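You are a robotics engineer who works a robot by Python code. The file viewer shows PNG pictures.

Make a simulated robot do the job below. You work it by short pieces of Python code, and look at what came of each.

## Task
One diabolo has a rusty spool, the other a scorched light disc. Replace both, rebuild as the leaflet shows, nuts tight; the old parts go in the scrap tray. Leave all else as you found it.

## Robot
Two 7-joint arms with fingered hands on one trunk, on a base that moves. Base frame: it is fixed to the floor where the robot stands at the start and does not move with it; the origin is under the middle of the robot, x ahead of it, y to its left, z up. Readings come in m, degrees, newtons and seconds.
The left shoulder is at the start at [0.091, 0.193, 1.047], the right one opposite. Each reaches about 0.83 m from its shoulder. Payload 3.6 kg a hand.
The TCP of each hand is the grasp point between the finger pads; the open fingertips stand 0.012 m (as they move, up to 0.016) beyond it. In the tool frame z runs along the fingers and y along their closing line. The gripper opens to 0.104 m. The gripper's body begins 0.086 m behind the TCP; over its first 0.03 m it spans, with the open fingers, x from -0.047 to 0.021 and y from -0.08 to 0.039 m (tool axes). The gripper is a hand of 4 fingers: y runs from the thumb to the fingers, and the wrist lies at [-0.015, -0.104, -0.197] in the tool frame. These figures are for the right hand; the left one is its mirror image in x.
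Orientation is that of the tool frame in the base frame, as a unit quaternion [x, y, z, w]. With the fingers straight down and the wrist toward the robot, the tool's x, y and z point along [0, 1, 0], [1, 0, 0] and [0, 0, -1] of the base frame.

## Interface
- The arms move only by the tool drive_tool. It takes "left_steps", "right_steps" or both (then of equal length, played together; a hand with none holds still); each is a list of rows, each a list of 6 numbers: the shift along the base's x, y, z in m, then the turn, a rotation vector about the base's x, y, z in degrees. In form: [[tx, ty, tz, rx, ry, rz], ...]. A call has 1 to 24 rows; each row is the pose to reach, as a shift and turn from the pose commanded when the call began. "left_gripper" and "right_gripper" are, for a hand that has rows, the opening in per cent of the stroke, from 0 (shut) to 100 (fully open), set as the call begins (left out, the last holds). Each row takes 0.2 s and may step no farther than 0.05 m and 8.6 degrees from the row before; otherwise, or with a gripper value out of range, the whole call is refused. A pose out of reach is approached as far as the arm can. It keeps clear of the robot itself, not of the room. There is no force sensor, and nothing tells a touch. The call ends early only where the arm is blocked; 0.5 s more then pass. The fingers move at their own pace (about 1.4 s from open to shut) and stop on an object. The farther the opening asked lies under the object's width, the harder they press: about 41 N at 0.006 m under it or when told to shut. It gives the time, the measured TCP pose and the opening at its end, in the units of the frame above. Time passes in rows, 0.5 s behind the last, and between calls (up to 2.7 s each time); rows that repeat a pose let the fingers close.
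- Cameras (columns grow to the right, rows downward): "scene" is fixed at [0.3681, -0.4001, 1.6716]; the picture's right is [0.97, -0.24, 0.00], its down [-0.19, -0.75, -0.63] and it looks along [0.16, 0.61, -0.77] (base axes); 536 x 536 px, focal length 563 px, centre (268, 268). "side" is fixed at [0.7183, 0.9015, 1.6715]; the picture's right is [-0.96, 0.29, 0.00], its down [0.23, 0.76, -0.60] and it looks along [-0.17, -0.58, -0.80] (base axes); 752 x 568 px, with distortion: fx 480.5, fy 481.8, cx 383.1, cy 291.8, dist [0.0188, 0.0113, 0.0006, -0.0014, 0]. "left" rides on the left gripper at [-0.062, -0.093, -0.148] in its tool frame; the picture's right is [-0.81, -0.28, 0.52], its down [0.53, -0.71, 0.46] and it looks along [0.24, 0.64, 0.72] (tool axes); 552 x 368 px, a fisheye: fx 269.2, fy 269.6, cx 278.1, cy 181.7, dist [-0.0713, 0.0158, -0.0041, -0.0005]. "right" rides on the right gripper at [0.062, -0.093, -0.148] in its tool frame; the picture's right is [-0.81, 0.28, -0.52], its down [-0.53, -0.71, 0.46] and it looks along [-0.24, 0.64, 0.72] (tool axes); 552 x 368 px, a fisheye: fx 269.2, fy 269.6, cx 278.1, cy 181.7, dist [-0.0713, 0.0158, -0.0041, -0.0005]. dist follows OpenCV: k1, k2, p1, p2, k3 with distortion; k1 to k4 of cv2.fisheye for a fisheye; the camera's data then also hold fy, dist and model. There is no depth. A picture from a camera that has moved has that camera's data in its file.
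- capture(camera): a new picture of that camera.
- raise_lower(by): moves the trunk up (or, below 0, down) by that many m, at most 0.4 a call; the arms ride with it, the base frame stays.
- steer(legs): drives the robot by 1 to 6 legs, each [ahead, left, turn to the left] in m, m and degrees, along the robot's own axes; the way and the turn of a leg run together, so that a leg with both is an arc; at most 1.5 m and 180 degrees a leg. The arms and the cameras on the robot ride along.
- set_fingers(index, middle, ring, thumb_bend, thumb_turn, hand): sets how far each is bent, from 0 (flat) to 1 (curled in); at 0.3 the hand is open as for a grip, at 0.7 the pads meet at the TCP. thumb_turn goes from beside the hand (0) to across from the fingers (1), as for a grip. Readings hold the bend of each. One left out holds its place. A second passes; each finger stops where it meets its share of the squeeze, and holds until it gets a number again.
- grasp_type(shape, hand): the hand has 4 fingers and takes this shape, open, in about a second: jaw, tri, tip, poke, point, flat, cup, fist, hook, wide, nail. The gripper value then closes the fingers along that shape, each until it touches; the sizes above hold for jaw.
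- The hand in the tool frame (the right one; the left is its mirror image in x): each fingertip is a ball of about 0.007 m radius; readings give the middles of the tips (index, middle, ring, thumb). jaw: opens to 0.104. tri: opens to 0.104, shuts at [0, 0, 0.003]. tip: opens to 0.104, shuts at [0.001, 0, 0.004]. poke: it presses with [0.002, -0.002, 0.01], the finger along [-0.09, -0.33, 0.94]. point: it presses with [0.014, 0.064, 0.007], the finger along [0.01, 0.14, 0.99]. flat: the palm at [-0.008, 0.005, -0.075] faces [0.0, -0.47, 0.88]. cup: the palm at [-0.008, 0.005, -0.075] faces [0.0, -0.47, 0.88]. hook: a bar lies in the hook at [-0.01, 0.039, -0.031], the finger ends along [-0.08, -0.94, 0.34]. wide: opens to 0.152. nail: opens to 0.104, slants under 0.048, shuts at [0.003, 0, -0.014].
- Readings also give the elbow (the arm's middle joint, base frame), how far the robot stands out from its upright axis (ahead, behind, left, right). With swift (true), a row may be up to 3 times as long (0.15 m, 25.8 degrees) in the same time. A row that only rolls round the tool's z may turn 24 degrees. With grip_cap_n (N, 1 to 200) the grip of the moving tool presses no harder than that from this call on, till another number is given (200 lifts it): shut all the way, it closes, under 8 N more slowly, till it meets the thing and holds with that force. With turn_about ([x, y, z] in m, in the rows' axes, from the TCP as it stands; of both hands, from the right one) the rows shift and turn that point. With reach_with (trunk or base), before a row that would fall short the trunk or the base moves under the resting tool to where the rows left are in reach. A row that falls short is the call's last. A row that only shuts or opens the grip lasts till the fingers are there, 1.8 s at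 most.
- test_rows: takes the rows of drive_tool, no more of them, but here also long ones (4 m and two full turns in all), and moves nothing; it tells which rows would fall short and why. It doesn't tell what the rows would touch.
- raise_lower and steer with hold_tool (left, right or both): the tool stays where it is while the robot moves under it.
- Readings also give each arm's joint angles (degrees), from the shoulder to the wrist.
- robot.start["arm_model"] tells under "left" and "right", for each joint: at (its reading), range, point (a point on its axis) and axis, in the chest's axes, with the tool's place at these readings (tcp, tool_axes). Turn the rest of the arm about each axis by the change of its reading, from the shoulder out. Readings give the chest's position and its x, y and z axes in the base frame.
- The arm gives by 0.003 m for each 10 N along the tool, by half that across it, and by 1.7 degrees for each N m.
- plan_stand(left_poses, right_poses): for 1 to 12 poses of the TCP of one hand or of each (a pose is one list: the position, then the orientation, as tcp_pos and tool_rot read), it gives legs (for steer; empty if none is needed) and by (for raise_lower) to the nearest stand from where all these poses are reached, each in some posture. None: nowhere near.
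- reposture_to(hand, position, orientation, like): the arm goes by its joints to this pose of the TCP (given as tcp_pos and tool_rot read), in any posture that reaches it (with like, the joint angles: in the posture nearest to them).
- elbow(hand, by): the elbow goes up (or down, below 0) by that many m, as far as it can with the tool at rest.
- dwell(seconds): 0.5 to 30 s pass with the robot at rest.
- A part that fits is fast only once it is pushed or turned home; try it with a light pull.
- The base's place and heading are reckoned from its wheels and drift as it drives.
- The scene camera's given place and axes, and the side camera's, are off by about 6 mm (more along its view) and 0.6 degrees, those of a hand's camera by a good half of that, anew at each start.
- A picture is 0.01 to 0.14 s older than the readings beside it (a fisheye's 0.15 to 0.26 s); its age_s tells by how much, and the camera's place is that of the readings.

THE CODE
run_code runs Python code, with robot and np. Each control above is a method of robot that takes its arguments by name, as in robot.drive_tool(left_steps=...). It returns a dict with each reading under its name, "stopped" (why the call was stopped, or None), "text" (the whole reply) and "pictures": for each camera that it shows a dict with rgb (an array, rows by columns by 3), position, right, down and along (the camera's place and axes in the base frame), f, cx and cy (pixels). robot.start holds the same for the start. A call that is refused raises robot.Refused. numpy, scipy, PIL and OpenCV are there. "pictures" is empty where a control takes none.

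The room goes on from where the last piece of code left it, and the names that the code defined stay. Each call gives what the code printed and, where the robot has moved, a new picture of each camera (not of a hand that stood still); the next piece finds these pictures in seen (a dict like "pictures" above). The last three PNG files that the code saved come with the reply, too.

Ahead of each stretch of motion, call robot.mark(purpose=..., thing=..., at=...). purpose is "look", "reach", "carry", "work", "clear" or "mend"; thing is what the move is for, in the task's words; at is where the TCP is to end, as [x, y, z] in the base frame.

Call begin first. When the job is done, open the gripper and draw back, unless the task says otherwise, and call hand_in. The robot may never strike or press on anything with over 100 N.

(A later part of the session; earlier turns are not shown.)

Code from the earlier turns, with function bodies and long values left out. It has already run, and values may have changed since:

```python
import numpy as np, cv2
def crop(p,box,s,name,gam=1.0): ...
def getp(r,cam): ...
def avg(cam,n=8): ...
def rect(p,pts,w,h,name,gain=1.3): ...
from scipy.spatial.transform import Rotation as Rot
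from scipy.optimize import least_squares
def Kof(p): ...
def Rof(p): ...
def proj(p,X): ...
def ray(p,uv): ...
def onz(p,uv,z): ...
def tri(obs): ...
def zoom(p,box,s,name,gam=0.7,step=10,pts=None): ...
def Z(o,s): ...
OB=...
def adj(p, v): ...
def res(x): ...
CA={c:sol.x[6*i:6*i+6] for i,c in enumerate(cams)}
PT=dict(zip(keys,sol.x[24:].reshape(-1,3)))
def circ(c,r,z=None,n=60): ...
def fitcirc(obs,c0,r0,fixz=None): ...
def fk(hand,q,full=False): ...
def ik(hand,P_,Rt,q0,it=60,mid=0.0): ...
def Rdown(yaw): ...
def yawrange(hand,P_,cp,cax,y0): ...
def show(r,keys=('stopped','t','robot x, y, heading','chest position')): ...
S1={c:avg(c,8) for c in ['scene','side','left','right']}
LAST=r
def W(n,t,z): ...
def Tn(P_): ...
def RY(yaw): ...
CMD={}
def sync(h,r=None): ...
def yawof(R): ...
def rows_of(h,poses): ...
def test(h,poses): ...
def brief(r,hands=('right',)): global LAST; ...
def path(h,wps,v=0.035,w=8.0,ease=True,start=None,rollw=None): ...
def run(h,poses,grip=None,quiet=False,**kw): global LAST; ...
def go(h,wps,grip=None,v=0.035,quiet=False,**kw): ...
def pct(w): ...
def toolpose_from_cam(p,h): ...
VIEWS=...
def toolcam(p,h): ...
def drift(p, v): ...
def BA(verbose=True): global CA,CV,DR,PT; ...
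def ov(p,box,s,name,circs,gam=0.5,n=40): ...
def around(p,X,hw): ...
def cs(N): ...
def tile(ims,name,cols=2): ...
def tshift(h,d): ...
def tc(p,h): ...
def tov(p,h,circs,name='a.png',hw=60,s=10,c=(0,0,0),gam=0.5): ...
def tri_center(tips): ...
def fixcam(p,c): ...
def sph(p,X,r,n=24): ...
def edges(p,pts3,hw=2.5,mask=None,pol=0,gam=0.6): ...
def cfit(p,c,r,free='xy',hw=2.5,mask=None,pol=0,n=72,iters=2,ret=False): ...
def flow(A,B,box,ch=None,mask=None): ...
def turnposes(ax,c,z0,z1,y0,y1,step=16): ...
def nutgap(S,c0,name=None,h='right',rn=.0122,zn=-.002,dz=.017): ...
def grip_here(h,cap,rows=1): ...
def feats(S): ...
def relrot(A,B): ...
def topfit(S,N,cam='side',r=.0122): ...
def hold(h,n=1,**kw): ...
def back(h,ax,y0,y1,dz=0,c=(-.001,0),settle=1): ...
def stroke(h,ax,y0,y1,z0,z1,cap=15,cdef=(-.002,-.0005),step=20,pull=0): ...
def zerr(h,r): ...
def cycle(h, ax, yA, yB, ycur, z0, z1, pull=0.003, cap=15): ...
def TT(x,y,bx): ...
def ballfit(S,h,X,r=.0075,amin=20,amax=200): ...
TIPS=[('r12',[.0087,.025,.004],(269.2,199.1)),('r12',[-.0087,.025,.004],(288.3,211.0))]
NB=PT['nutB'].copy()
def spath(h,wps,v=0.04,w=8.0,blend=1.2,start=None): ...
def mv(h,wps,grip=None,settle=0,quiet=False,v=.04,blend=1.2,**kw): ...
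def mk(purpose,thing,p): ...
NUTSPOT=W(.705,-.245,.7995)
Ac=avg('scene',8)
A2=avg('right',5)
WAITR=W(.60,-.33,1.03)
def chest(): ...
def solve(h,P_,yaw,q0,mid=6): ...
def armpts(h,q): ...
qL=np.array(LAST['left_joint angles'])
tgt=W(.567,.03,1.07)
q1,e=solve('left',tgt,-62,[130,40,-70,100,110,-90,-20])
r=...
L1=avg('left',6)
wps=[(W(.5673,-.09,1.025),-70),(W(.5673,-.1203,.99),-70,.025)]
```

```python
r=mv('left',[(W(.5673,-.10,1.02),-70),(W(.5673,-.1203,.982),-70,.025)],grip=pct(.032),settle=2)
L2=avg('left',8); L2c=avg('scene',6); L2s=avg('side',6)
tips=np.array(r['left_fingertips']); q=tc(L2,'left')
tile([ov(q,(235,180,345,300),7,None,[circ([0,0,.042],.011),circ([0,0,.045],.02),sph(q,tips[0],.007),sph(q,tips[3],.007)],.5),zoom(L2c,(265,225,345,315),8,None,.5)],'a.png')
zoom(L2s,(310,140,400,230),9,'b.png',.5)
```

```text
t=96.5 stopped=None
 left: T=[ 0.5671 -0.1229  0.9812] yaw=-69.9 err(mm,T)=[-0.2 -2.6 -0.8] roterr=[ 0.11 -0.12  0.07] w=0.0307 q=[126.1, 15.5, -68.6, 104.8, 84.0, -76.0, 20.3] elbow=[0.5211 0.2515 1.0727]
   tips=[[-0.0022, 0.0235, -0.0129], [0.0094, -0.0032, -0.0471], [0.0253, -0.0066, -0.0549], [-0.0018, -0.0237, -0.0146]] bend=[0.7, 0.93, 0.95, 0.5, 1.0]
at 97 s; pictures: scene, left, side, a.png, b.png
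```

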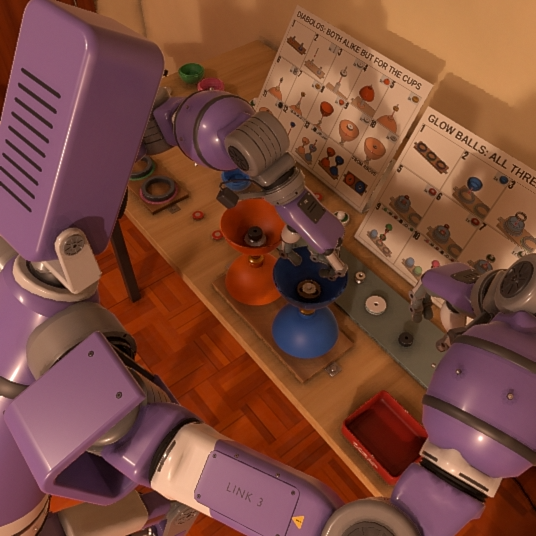

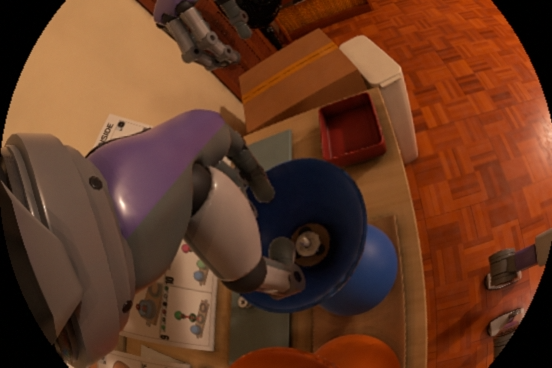

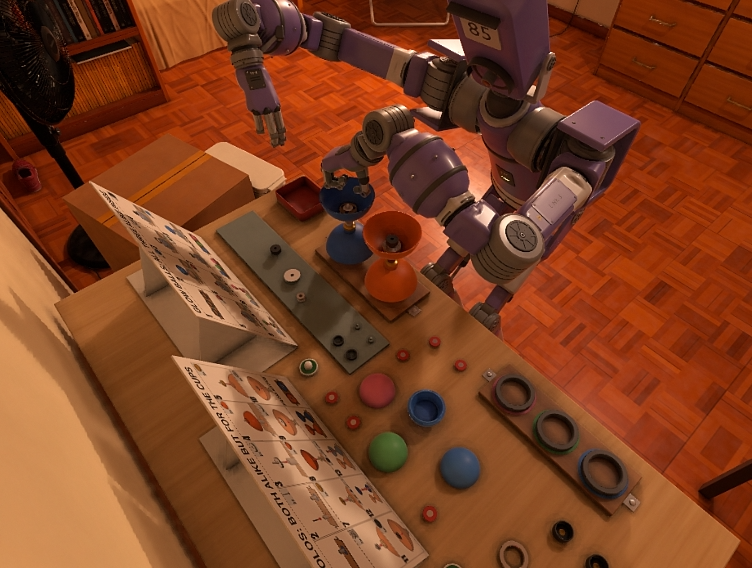

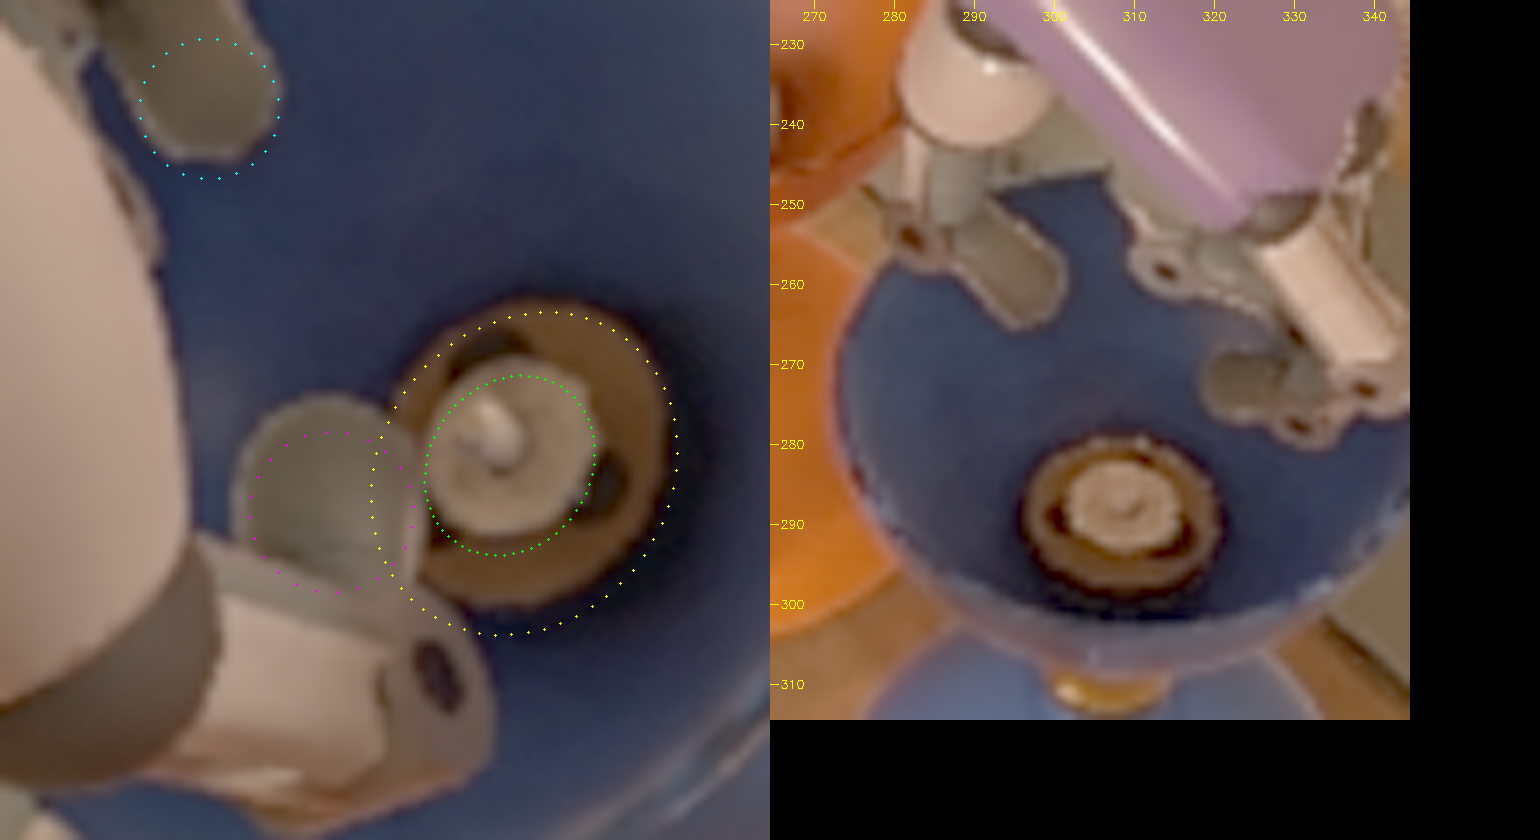

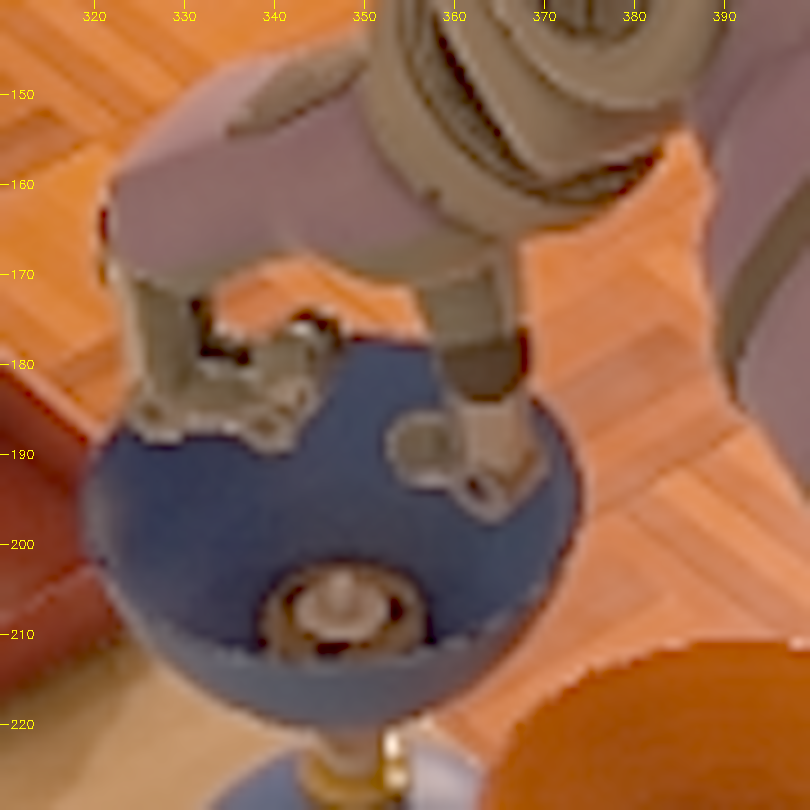

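```python
R3=avg('right',6)
AX=lambda N,z:np.r_[N[:2],z]
prof=[(.975,.060),(.965,.0565),(.955,.052),(.945,.046),(.935,.039),(.925,.029),(.917,.017)]
zm=.892
def prof_c(N,lower=False): return [circ(AX(N,2*zm-z if lower else z),r_,n=90) for z,r_ in prof]
q=adj(R3,CA['right']); i1=ov(q,(150,45,280,190),6,None,prof_c(NB)+prof_c(NB,True),.5)
q=adj(S1['left'],CA['left']); i2=ov(q,(445,45,552,190),6,None,prof_c(NB)+prof_c(NB,True),.5)
tile([i1,i2],'a.png')
i1=zoom(R3,(150,45,280,190),6,None,.5); i2=zoom(S1['left'],(445,45,552,190),6,None,.5); tile([i1,i2],'b.png')
```

```text
at 97 s; pictures: a.png, b.png
```

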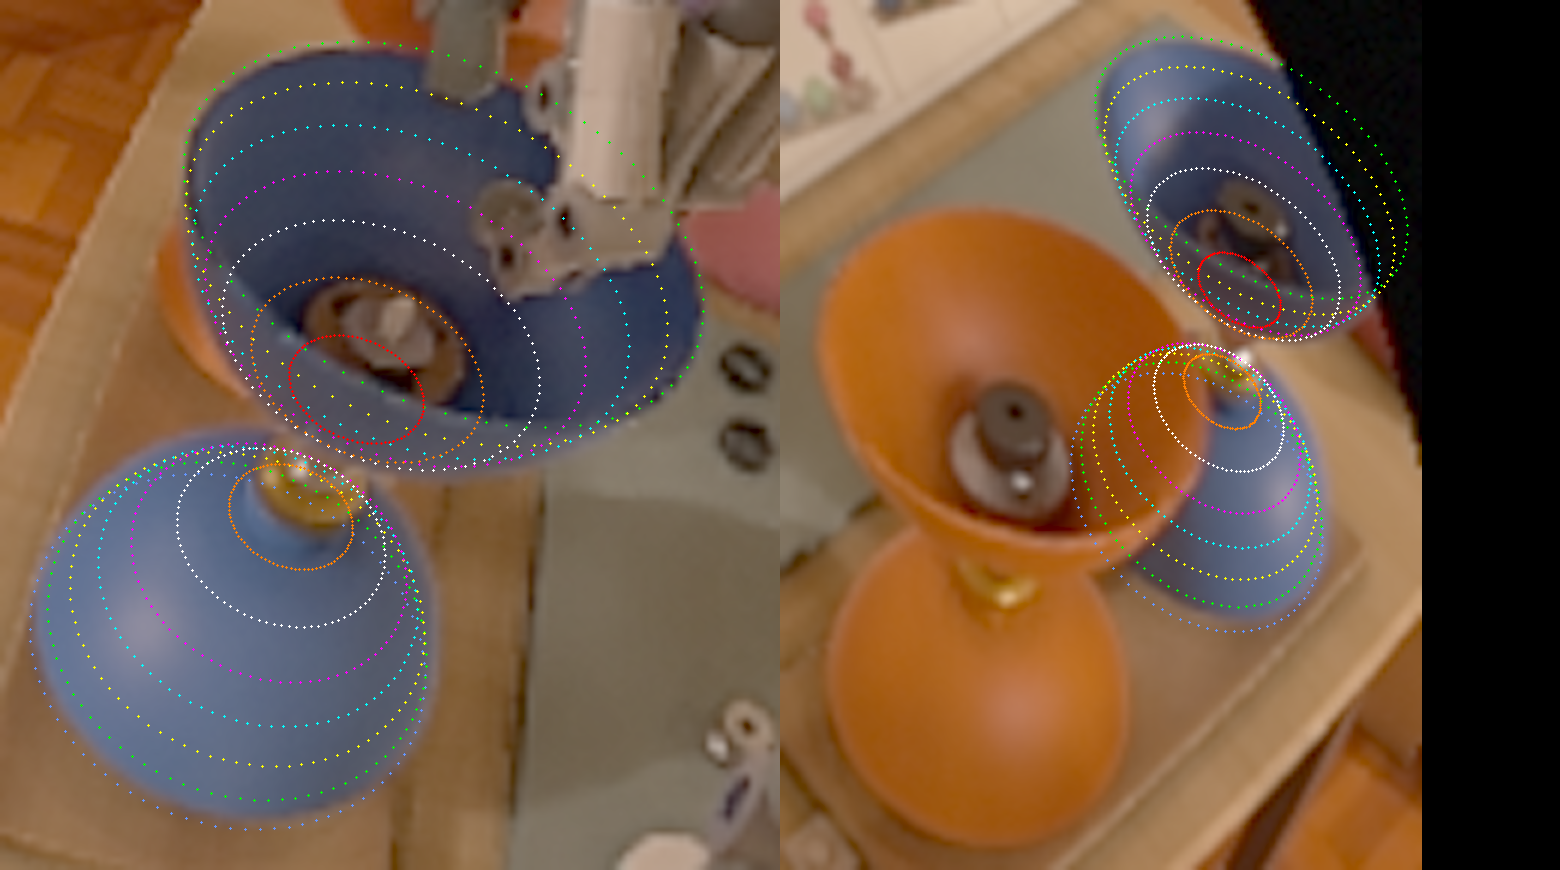

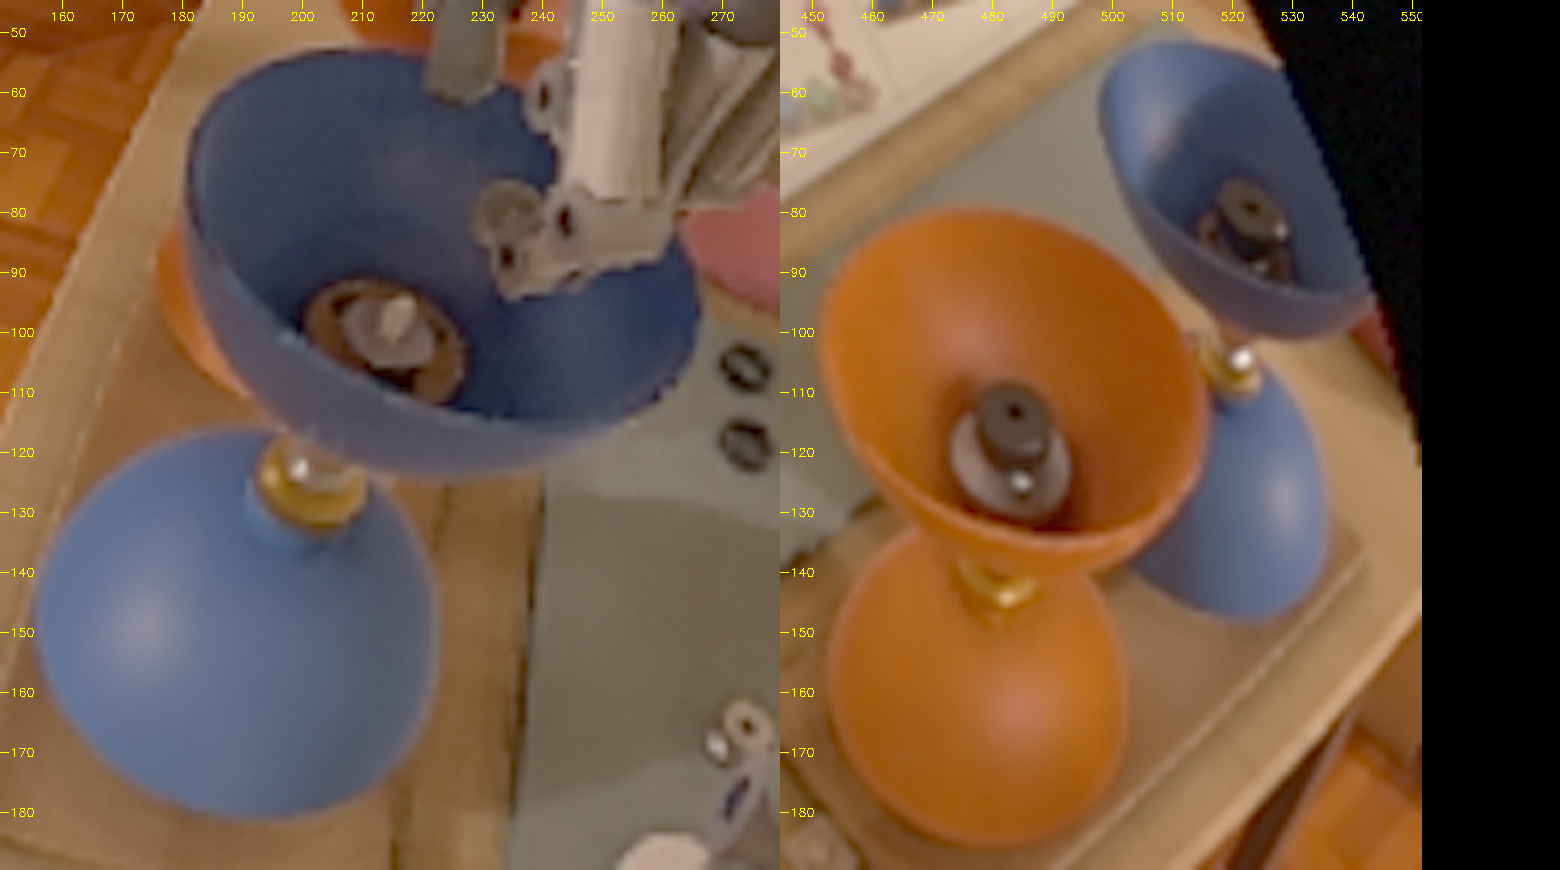

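```python
def tiles(NEW,only=None):
    global TI
    ims=[];TI=[]
    for nm,(S,h) in NEW.items():
        q=adj(S,CA[h])
        for k in (only[nm] if only else PT):
            u,v=proj(q,PT[k])[0]
            if 12<u<540 and 12<v<356 and (PT[k]-q['position'])@q['along']>0:
                bx=(int(u)-12,int(v)-12,int(u)+13,int(v)+13)
                im=ov(q,bx,8,None,[PT[k][None]],0.5); cv2.putText(im,f'{len(TI)} {nm} {k}',(2,12),0,.42,(255,255,0),1); ims.append(im); TI.append((nm,k,bx))
    tile(ims,'a.png',7)
NEW={'l2':(L1,'left'),'l3':(L2,'left'),'a2':(A2,'right'),'r3':(R3,'right')}
tiles(NEW,{'l2':['nutO','disc','spool','ringA','led','cell1','matFL','matNL','matFR','boltL','stNL','stNR'],'l3':['spool','matNR','tab','stNR','boltR'],'a2':['disc','spool','ringA','ringB','led','boltR','stFR','stNR','pinA','pinB'],'r3':['spool','ringA','ringB','led','boltR','stNR','matNR','matFR']})
for X,am in((tips[0],(20,200)),(tips[3],(190,350))):
    print(ballfit(L2,'left',X+[0,.002,0],amin=am[0],amax=am[1])[:2],proj(tc(L2,'left'),X))
```

```text
(array([263.7066, 191.8121,  10.9439]), array([263.7271, 192.9775])) [[264.4233 195.0912]]
(array([281.3963, 249.5021,  13.4631]), array([281.0141, 249.9385])) [[281.9584 252.7292]]
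at 97 s; pictures: a.png
```

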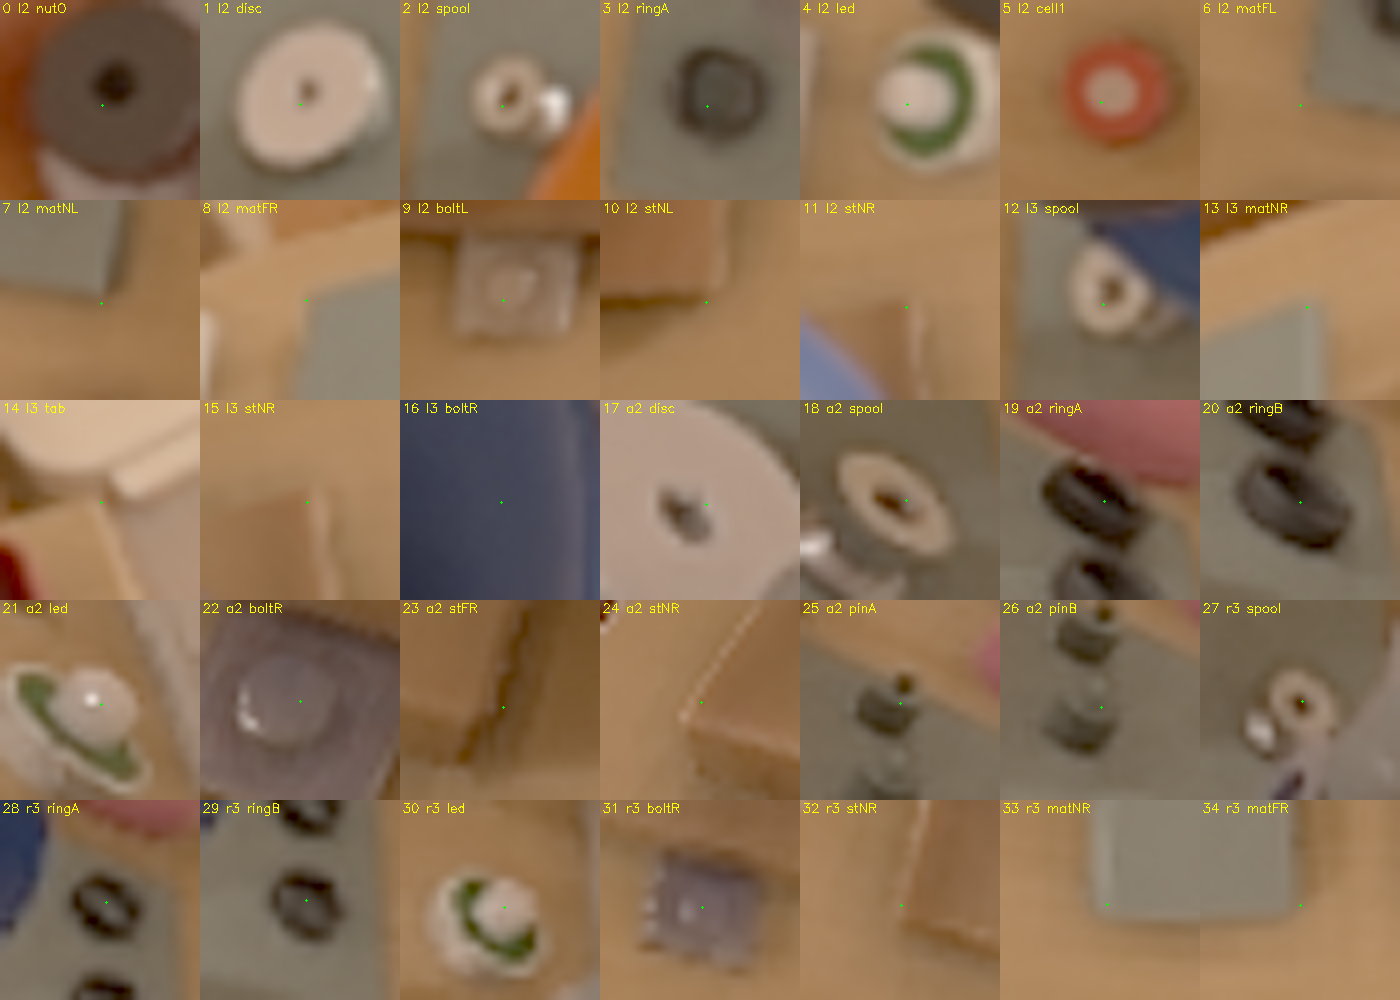

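```python
def addobs(NEW,dd):
    for nm,(S,h) in NEW.items(): VIEWS[nm]=(S,h,1)
    for i,(x,y) in dd.items():
        nm,k,bx=TI[i]; OB[k][nm]=Z(bx[:2],8)(x%200,y%200)
addobs(NEW,{0:(114,86),1:(305,94),2:(508,95),3:(719,93),4:(918,96),5:(1112,91),6:(1306,106),7:(110,293),8:(310,300),9:(510,284),12:(1108,292),13:(1318,298),17:(684,516),18:(895,503),19:(1097,493),20:(1298,496),21:(96,705),22:(287,700),27:(1302,704),28:(107,905),29:(309,902),30:(504,906),31:(697,907),33:(1102,912),34:(1296,913)})
TIPS+=[('l3',[-0.002,0.0232,-0.0135],(263.7,191.8)),('l3',[-0.002,-0.0235,-0.0142],(281.4,249.5))]
BA(); NB=PT['nutB'].copy(); NO=PT['nutO'].copy()
```

```text
scene [-0.0002  0.0001  0.0011] [-0.0296 -0.2775 -0.3812]
side [ 0.0013 -0.0004  0.004 ] [-0.0422 -0.024  -0.1065]
left [-0.0011  0.0027 -0.0005] [-0.2074 -0.0446  0.1207]
right [0.0029 0.0009 0.0015] [-0.0819  0.0857  0.1657]
drift [ 0.0013 -0.0009] -0.3914591669910318 cost 35.56030972447355
left [-0.1145 -0.2182  0.2692] [-0.0292 -0.0421  0.075 ]
right [ 0.0922  0.1043 -0.3357] [-0.0431 -0.0021  0.0128]
r1 [ 0.0048  0.1156 -0.1478] [-0.0135  0.0588  0.0151]
l1 [ 0.0118 -0.1676 -0.2643] [ 0.0583  0.0192 -0.0696]
r12 [-0.1182  0.9085 -0.0428] [ 0.0816 -0.0926 -0.0832]
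g0 [-0.2332 -0.4872  0.3735] [-0.0636  0.0625  0.053 ]
g1 [-0.4851 -0.4362 -0.0135] [ 0.0429 -0.0668  0.1059]
l2 [-0.3977  0.3533 -0.0711] [-0.0298  0.0018  0.0834]
l3 [0.0303 0.0995 0.0523] [-0.0218 -0.0158 -0.0488]
a2 [0.7249 0.0458 0.0962] [-0.0594  0.0309 -0.0674]
r3 [-0.0983 -0.0896  0.158 ] [ 0.0422 -0.0231  0.0074]
nutO [0.5678 0.0232 0.9527] {'left': (-0.1, -0.4), 'scene': (-0.0, -0.1), 'side': (0.0, 0.1), 'right': (-0.1, 0.1), 'r1': (-0.1, 0.0), 'l1': (0.1, 0.1), 'r12': (0.1, 0.1), 'g0': (-0.1, -0.1), 'l2': (-0.1, 0.0)}
nutB [ 0.5669 -0.1209  0.9525] {'left': (0.0, 0.2), 'scene': (-0.1, 0.1), 'side': (-0.0, 0.0), 'right': (0.1, -0.1), 'l1': (0.0, -0.1)}
disc [ 0.7186 -0.1539  0.7961] {'left': (0.1, 0.2), 'scene': (0.0, 0.2), 'side': (-0.1, 0.1), 'g0': (0.2, 0.1), 'l2': (0.2, 0.1), 'a2': (0.3, -0.1)}
spool [ 0.741  -0.0886  0.8012] {'scene': (-0.0, 0.0), 'side': (-0.0, -0.1), 'r1': (0.1, -0.0), 'r12': (-0.1, -0.2), 'g0': (0.1, -0.0), 'l2': (0.0, 0.1), 'l3': (0.1, 0.0), 'a2': (-0.1, 0.0), 'r3': (0.0, 0.0)}
ringA [0.7474 0.0994 0.7929] {'left': (0.3, 0.1), 'scene': (0.0, -0.1), 'side': (0.2, -0.3), 'r1': (-0.1, 0.1), 'l1': (0.2, 0.0), 'g1': (0.2, 0.2), 'l2': (-0.4, 0.3), 'a2': (0.0, 0.6), 'r3': (-0.1, -0.3)}
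ringB [0.7476 0.0548 0.7923] {'left': (0.1, -0.3), 'scene': (-0.0, -0.3), 'side': (0.1, -0.1), 'r1': (0.0, 0.2), 'l1': (0.0, 0.0), 'g0': (-0.3, -0.1), 'g1': (0.3, 0.2), 'a2': (-0.4, 0.3), 'r3': (-0.2, -0.2)}
pinA [0.6953 0.0999 0.7929] {'left': (0.1, 0.0), 'side': (0.0, 0.0), 'l1': (-0.1, -0.1)}
led [0.8303 0.0611 0.7968] {'left': (-0.2, 0.2), 'scene': (0.3, -0.4), 'side': (0.0, -0.3), 'right': (-0.1, -0.1), 'r1': (0.6, 0.1), 'l1': (-0.0, 0.4), 'r12': (-0.1, 0.2), 'g0': (0.0, 0.1), 'g1': (-0.3, 0.1), 'l2': (-0.4, 0.0), 'a2': (-0.1, -0.2), 'r3': (0.1, 0.3)}
cell1 [0.6667 0.169  0.7874] {'left': (0.0, 0.0), 'side': (0.1, -0.0), 'r1': (0.2, -0.2), 'l1': (0.2, 0.2), 'l2': (-0.1, 0.0)}
cell2 [0.5939 0.1907 0.7864] {'left': (0.2, 0.0), 'right': (0.0, -0.1), 'l1': (-0.1, 0.0)}
matFL [0.7768 0.1293 0.7869] {'left': (-0.1, -0.1), 'scene': (-0.1, -0.1), 'side': (-0.0, -0.0), 'r1': (-0.3, -0.3), 'l1': (-0.6, 0.1), 'g1': (-0.4, -0.2), 'l2': (0.2, -1.0)}
matNL [0.6685 0.129  0.7848] {'left': (-0.1, 0.3), 'side': (0.0, 0.0), 'l1': (0.1, -0.2), 'l2': (0.0, -0.1)}
matFR [ 0.7743 -0.4107  0.7864] {'left': (-0.8, -0.4), 'scene': (-0.2, 0.4), 'right': (-0.1, -0.0), 'g0': (-0.3, 0.0), 'l2': (-0.1, -0.6), 'r3': (-0.1, -0.1)}
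matNR [ 0.6648 -0.4092  0.7861] {'left': (-0.1, -0.2), 'scene': (-0.1, 0.2), 'right': (0.3, 0.1), 'g0': (-0.1, 0.1), 'l3': (-0.5, 0.1), 'r3': (-0.1, -0.2)}
tab [ 0.4732 -0.4481  0.7768] {'left': (0.9, 0.3), 'scene': (0.8, -0.7), 'right': (-0.1, 1.0)}
stNR [ 0.5055 -0.1881  0.7892] {'left': (-0.2, 0.4), 'scene': (0.5, -0.4), 'right': (-0.2, 0.0), 'g1': (-0.4, -0.2)}
stNL [0.5073 0.0903 0.7853] {'left': (-0.0, -0.0), 'right': (-0.0, 0.0)}
stFR [ 0.6278 -0.1871  0.7867] {'scene': (-0.3, -0.2), 'side': (-0.0, 0.1), 'g1': (-0.1, 0.2)}
boltL [0.5685 0.1025 0.7827] {'left': (-0.3, -0.5), 'side': (0.1, 0.1), 'right': (0.1, 0.2), 'l1': (0.0, -0.1), 'l2': (0.2, 0.3)}
boltR [ 0.5655 -0.2008  0.7828] {'scene': (0.2, -0.0), 'right': (0.1, -0.3), 'g1': (0.2, -0.6), 'a2': (-0.2, 0.2), 'r3': (0.4, 0.2)}
pinB [0.6955 0.0561 0.7947] {'side': (0.3, 0.0), 'scene': (-0.2, 0.6), 'l1': (-0.5, -0.8)}
[0.9    0.0959]
[0.7209 0.0472]
[-0.0082  0.7016]
[ 0.9497 -0.0018]
at 97 s; pictures: none, as the robot has not moved
```

```python
def mfit(views,c,r,free='xyzr',hw=2,pol=0,n=48):
    x=np.r_[c,r].astype(float); idx=['xyzr'.index(k) for k in free]
    for it in range(2):
        D=[]
        for p,mask in views:
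            E=edges(p,circ(x[:3],x[3],n=n),hw if it==0 else 1.2,mask,pol); D.append((p,np.array([ray(p,e[0]) for e in E])))
        def f(y):
            z=x.copy(); z[idx]=y; out=[]
            for p,d_ in D:
                o=p['position']; Q=o+d_*((z[2]-o[2])/d_[:,2])[:,None]
                out+=list((np.linalg.norm(Q[:,:2]-z[:2],axis=1)-z[3])/np.linalg.norm(z[:3]-o)*p['f'])
            return np.array(out)
        s=least_squares(f,x[idx],loss='cauchy',f_scale=.3,x_scale=.001); x[idx]=s.x
    return x,round(float(np.median(np.abs(s.fun))),2)
vw=[(CV['l3'],lambda uv,i:uv[0]>297),(CV['r3'],lambda uv,i:uv[1]<104),(fixcam(Ac,'scene'),None),(CV['l2'],None)]
xw,e=mfit(vw,AX(NB,.940),.011,pol=-1); print('washer',Tn(xw[:3]),xw[3],e)
xd,e=mfit(vw,AX(NB,.937),.0195,pol=-1); print('disc',Tn(xd[:3]),xd[3],e)
tile([ov(p,around(p,xw[:3],hw),int(330/hw),None,[circ(xw[:3],xw[3],n=30),circ(xd[:3],xd[3],n=40),circ(AX(xw,.9495),.0025,n=12)],.5) for (p,m),hw in zip(vw,(30,22,15,22))],'a.png')
```

```text
washer [ 0.5671 -0.1213  0.9364] 0.01125926448522736 0.27
disc [ 0.5669 -0.121   0.9349] 0.019344546918470065 0.33
at 97 s; pictures: a.png
```

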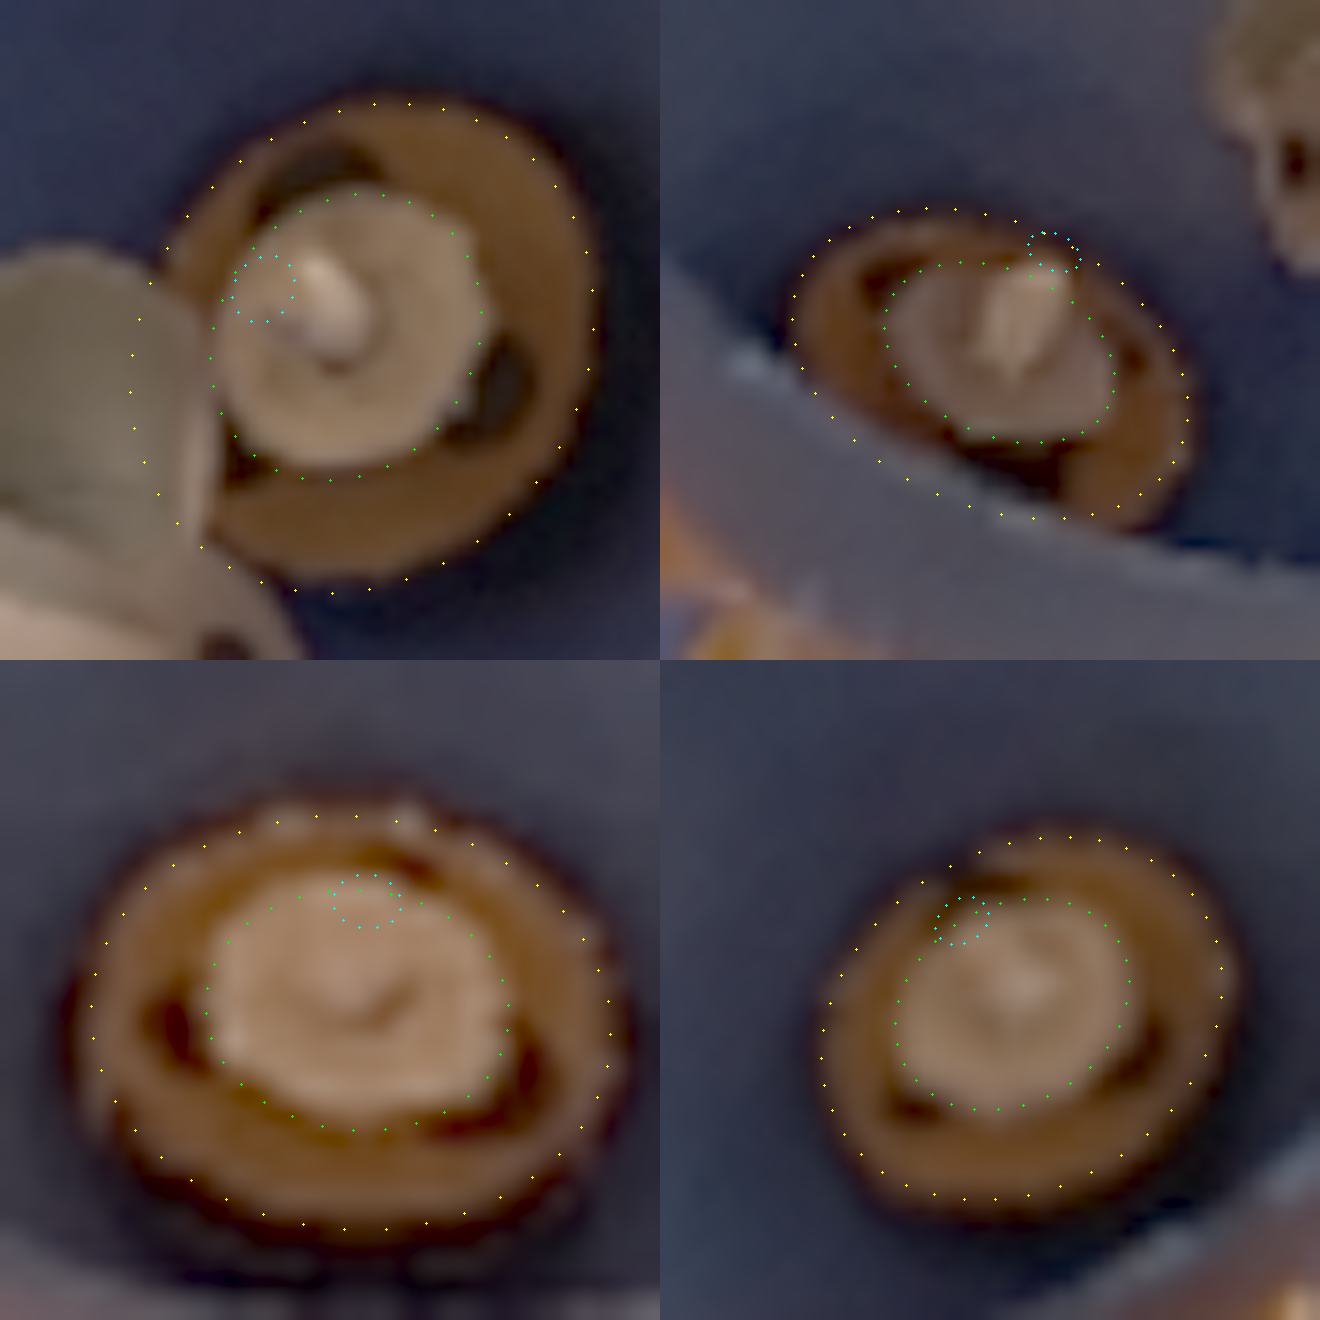

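```python
Pl,Rl=CMD['left']
def intool(X): return Rl.T@(X-Pl)
def onx(p,uv,x):
    d=Rl.T@ray(p,uv); o=intool(p['position']); return o+d*(x-o[0])/d[0]
sc=fixcam(L2c,'scene'); sd=fixcam(L2s,'side')
print('cams in tool',intool(sc['position']),intool(sd['position']),intool(CV['r3']['position']))
zs=Z((265,225),8)
for nm,uv in dict(thumbIP=(910-770,238),thumbTip=(1022-770,287),idxDIP=(1299-770,427),idxPIP=(1366-770,388),idxTip=(1232-770,384)).items(): print('scene',nm,onx(sc,zs(*uv),-.009 if 'Tip' not in nm else -.002))
zd=Z((310,140),9)
for nm,uv in dict(thumbIP=(478,491),thumbTip=(422,448)).items(): print('side',nm,onx(sd,zd(*uv),.005 if 'Tip' not in nm else -.002))
print('left thumbIP',onx(CV['l3'],Z((235,180),7)(440,678),-.010))
zr=Z((150,45),6)
for nm,uv in dict(idxDIP=(505,258),idxPIP=(565,218),idxTip=(505,212)).items(): print(nm,intool(tri([(CV['r3'],zr(*uv)),(sc,zs(*{'idxDIP':(529,427),'idxPIP':(596,388),'idxTip':(462,384)}[nm]))])[0]))
tile([zoom(L2c,(270,235,352,290),10,None,.55),zoom(R3,(215,40,275,100),10,None,.55)],'a.png')
```

```text
cams in tool [-0.512   0.2335 -0.6887] [ 0.6524 -0.4387 -0.6866] [-0.1424  0.238  -0.1942]
scene thumbIP [-0.009  -0.0463 -0.0199]
scene thumbTip [-0.002  -0.0247 -0.0113]
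scene idxDIP [-0.009   0.0395 -0.0167]
scene idxPIP [-0.009   0.0515 -0.0364]
scene idxTip [-0.002   0.0219 -0.011 ]
side thumbIP [ 0.005  -0.0429 -0.0148]
side thumbTip [-0.002  -0.0239 -0.0143]
left thumbIP [-0.01   -0.0457 -0.0193]
idxDIP [-0.0087  0.0393 -0.0159]
idxPIP [-0.0111  0.0522 -0.0386]
idxTip [-0.0034  0.0225 -0.0128]
at 97 s; pictures: a.png
```

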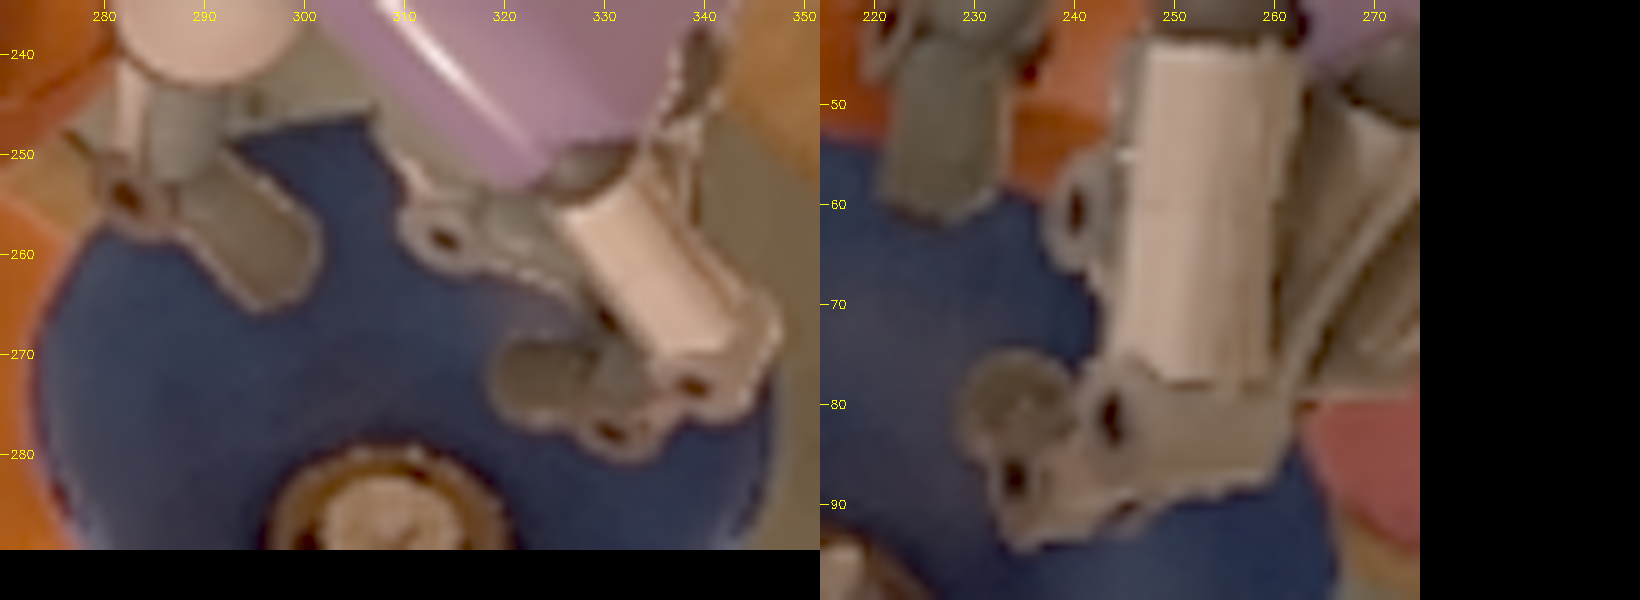

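```python
q=tc(A2,'right'); u0=Z(around(tc(A2,'right'),(0,0,0),45)[:2],8)
im=zoom(A2,(240,200,300,260),12,None,.6,step=5)
R4=avg('right',4)
Xn=W(.705,-.245,.80)
vw=[(CV['a2'],lambda uv,i:uv[0]<283 and uv[1]<222),(CV['r3'],None),(fixcam(L2c,'scene'),None),(fixcam(L2s,'side'),None)]
tile([im]+[ov(p,around(p,Xn,hw),int(330/hw),None,[circ(W(.7035,-.2435,.800),.0125,n=30),circ(W(.7035,-.2435,.786),.0125,n=30)],.6) for (p,m),hw in zip(vw[1:],(16,14,10))],'a.png')
tile([zoom(L2,(290,222,335,268),15,None,.7,step=5),zoom(R3,(198,88,232,116),20,None,.6,step=5)],'b.png')
```

```text
at 97 s; pictures: a.png, b.png
```

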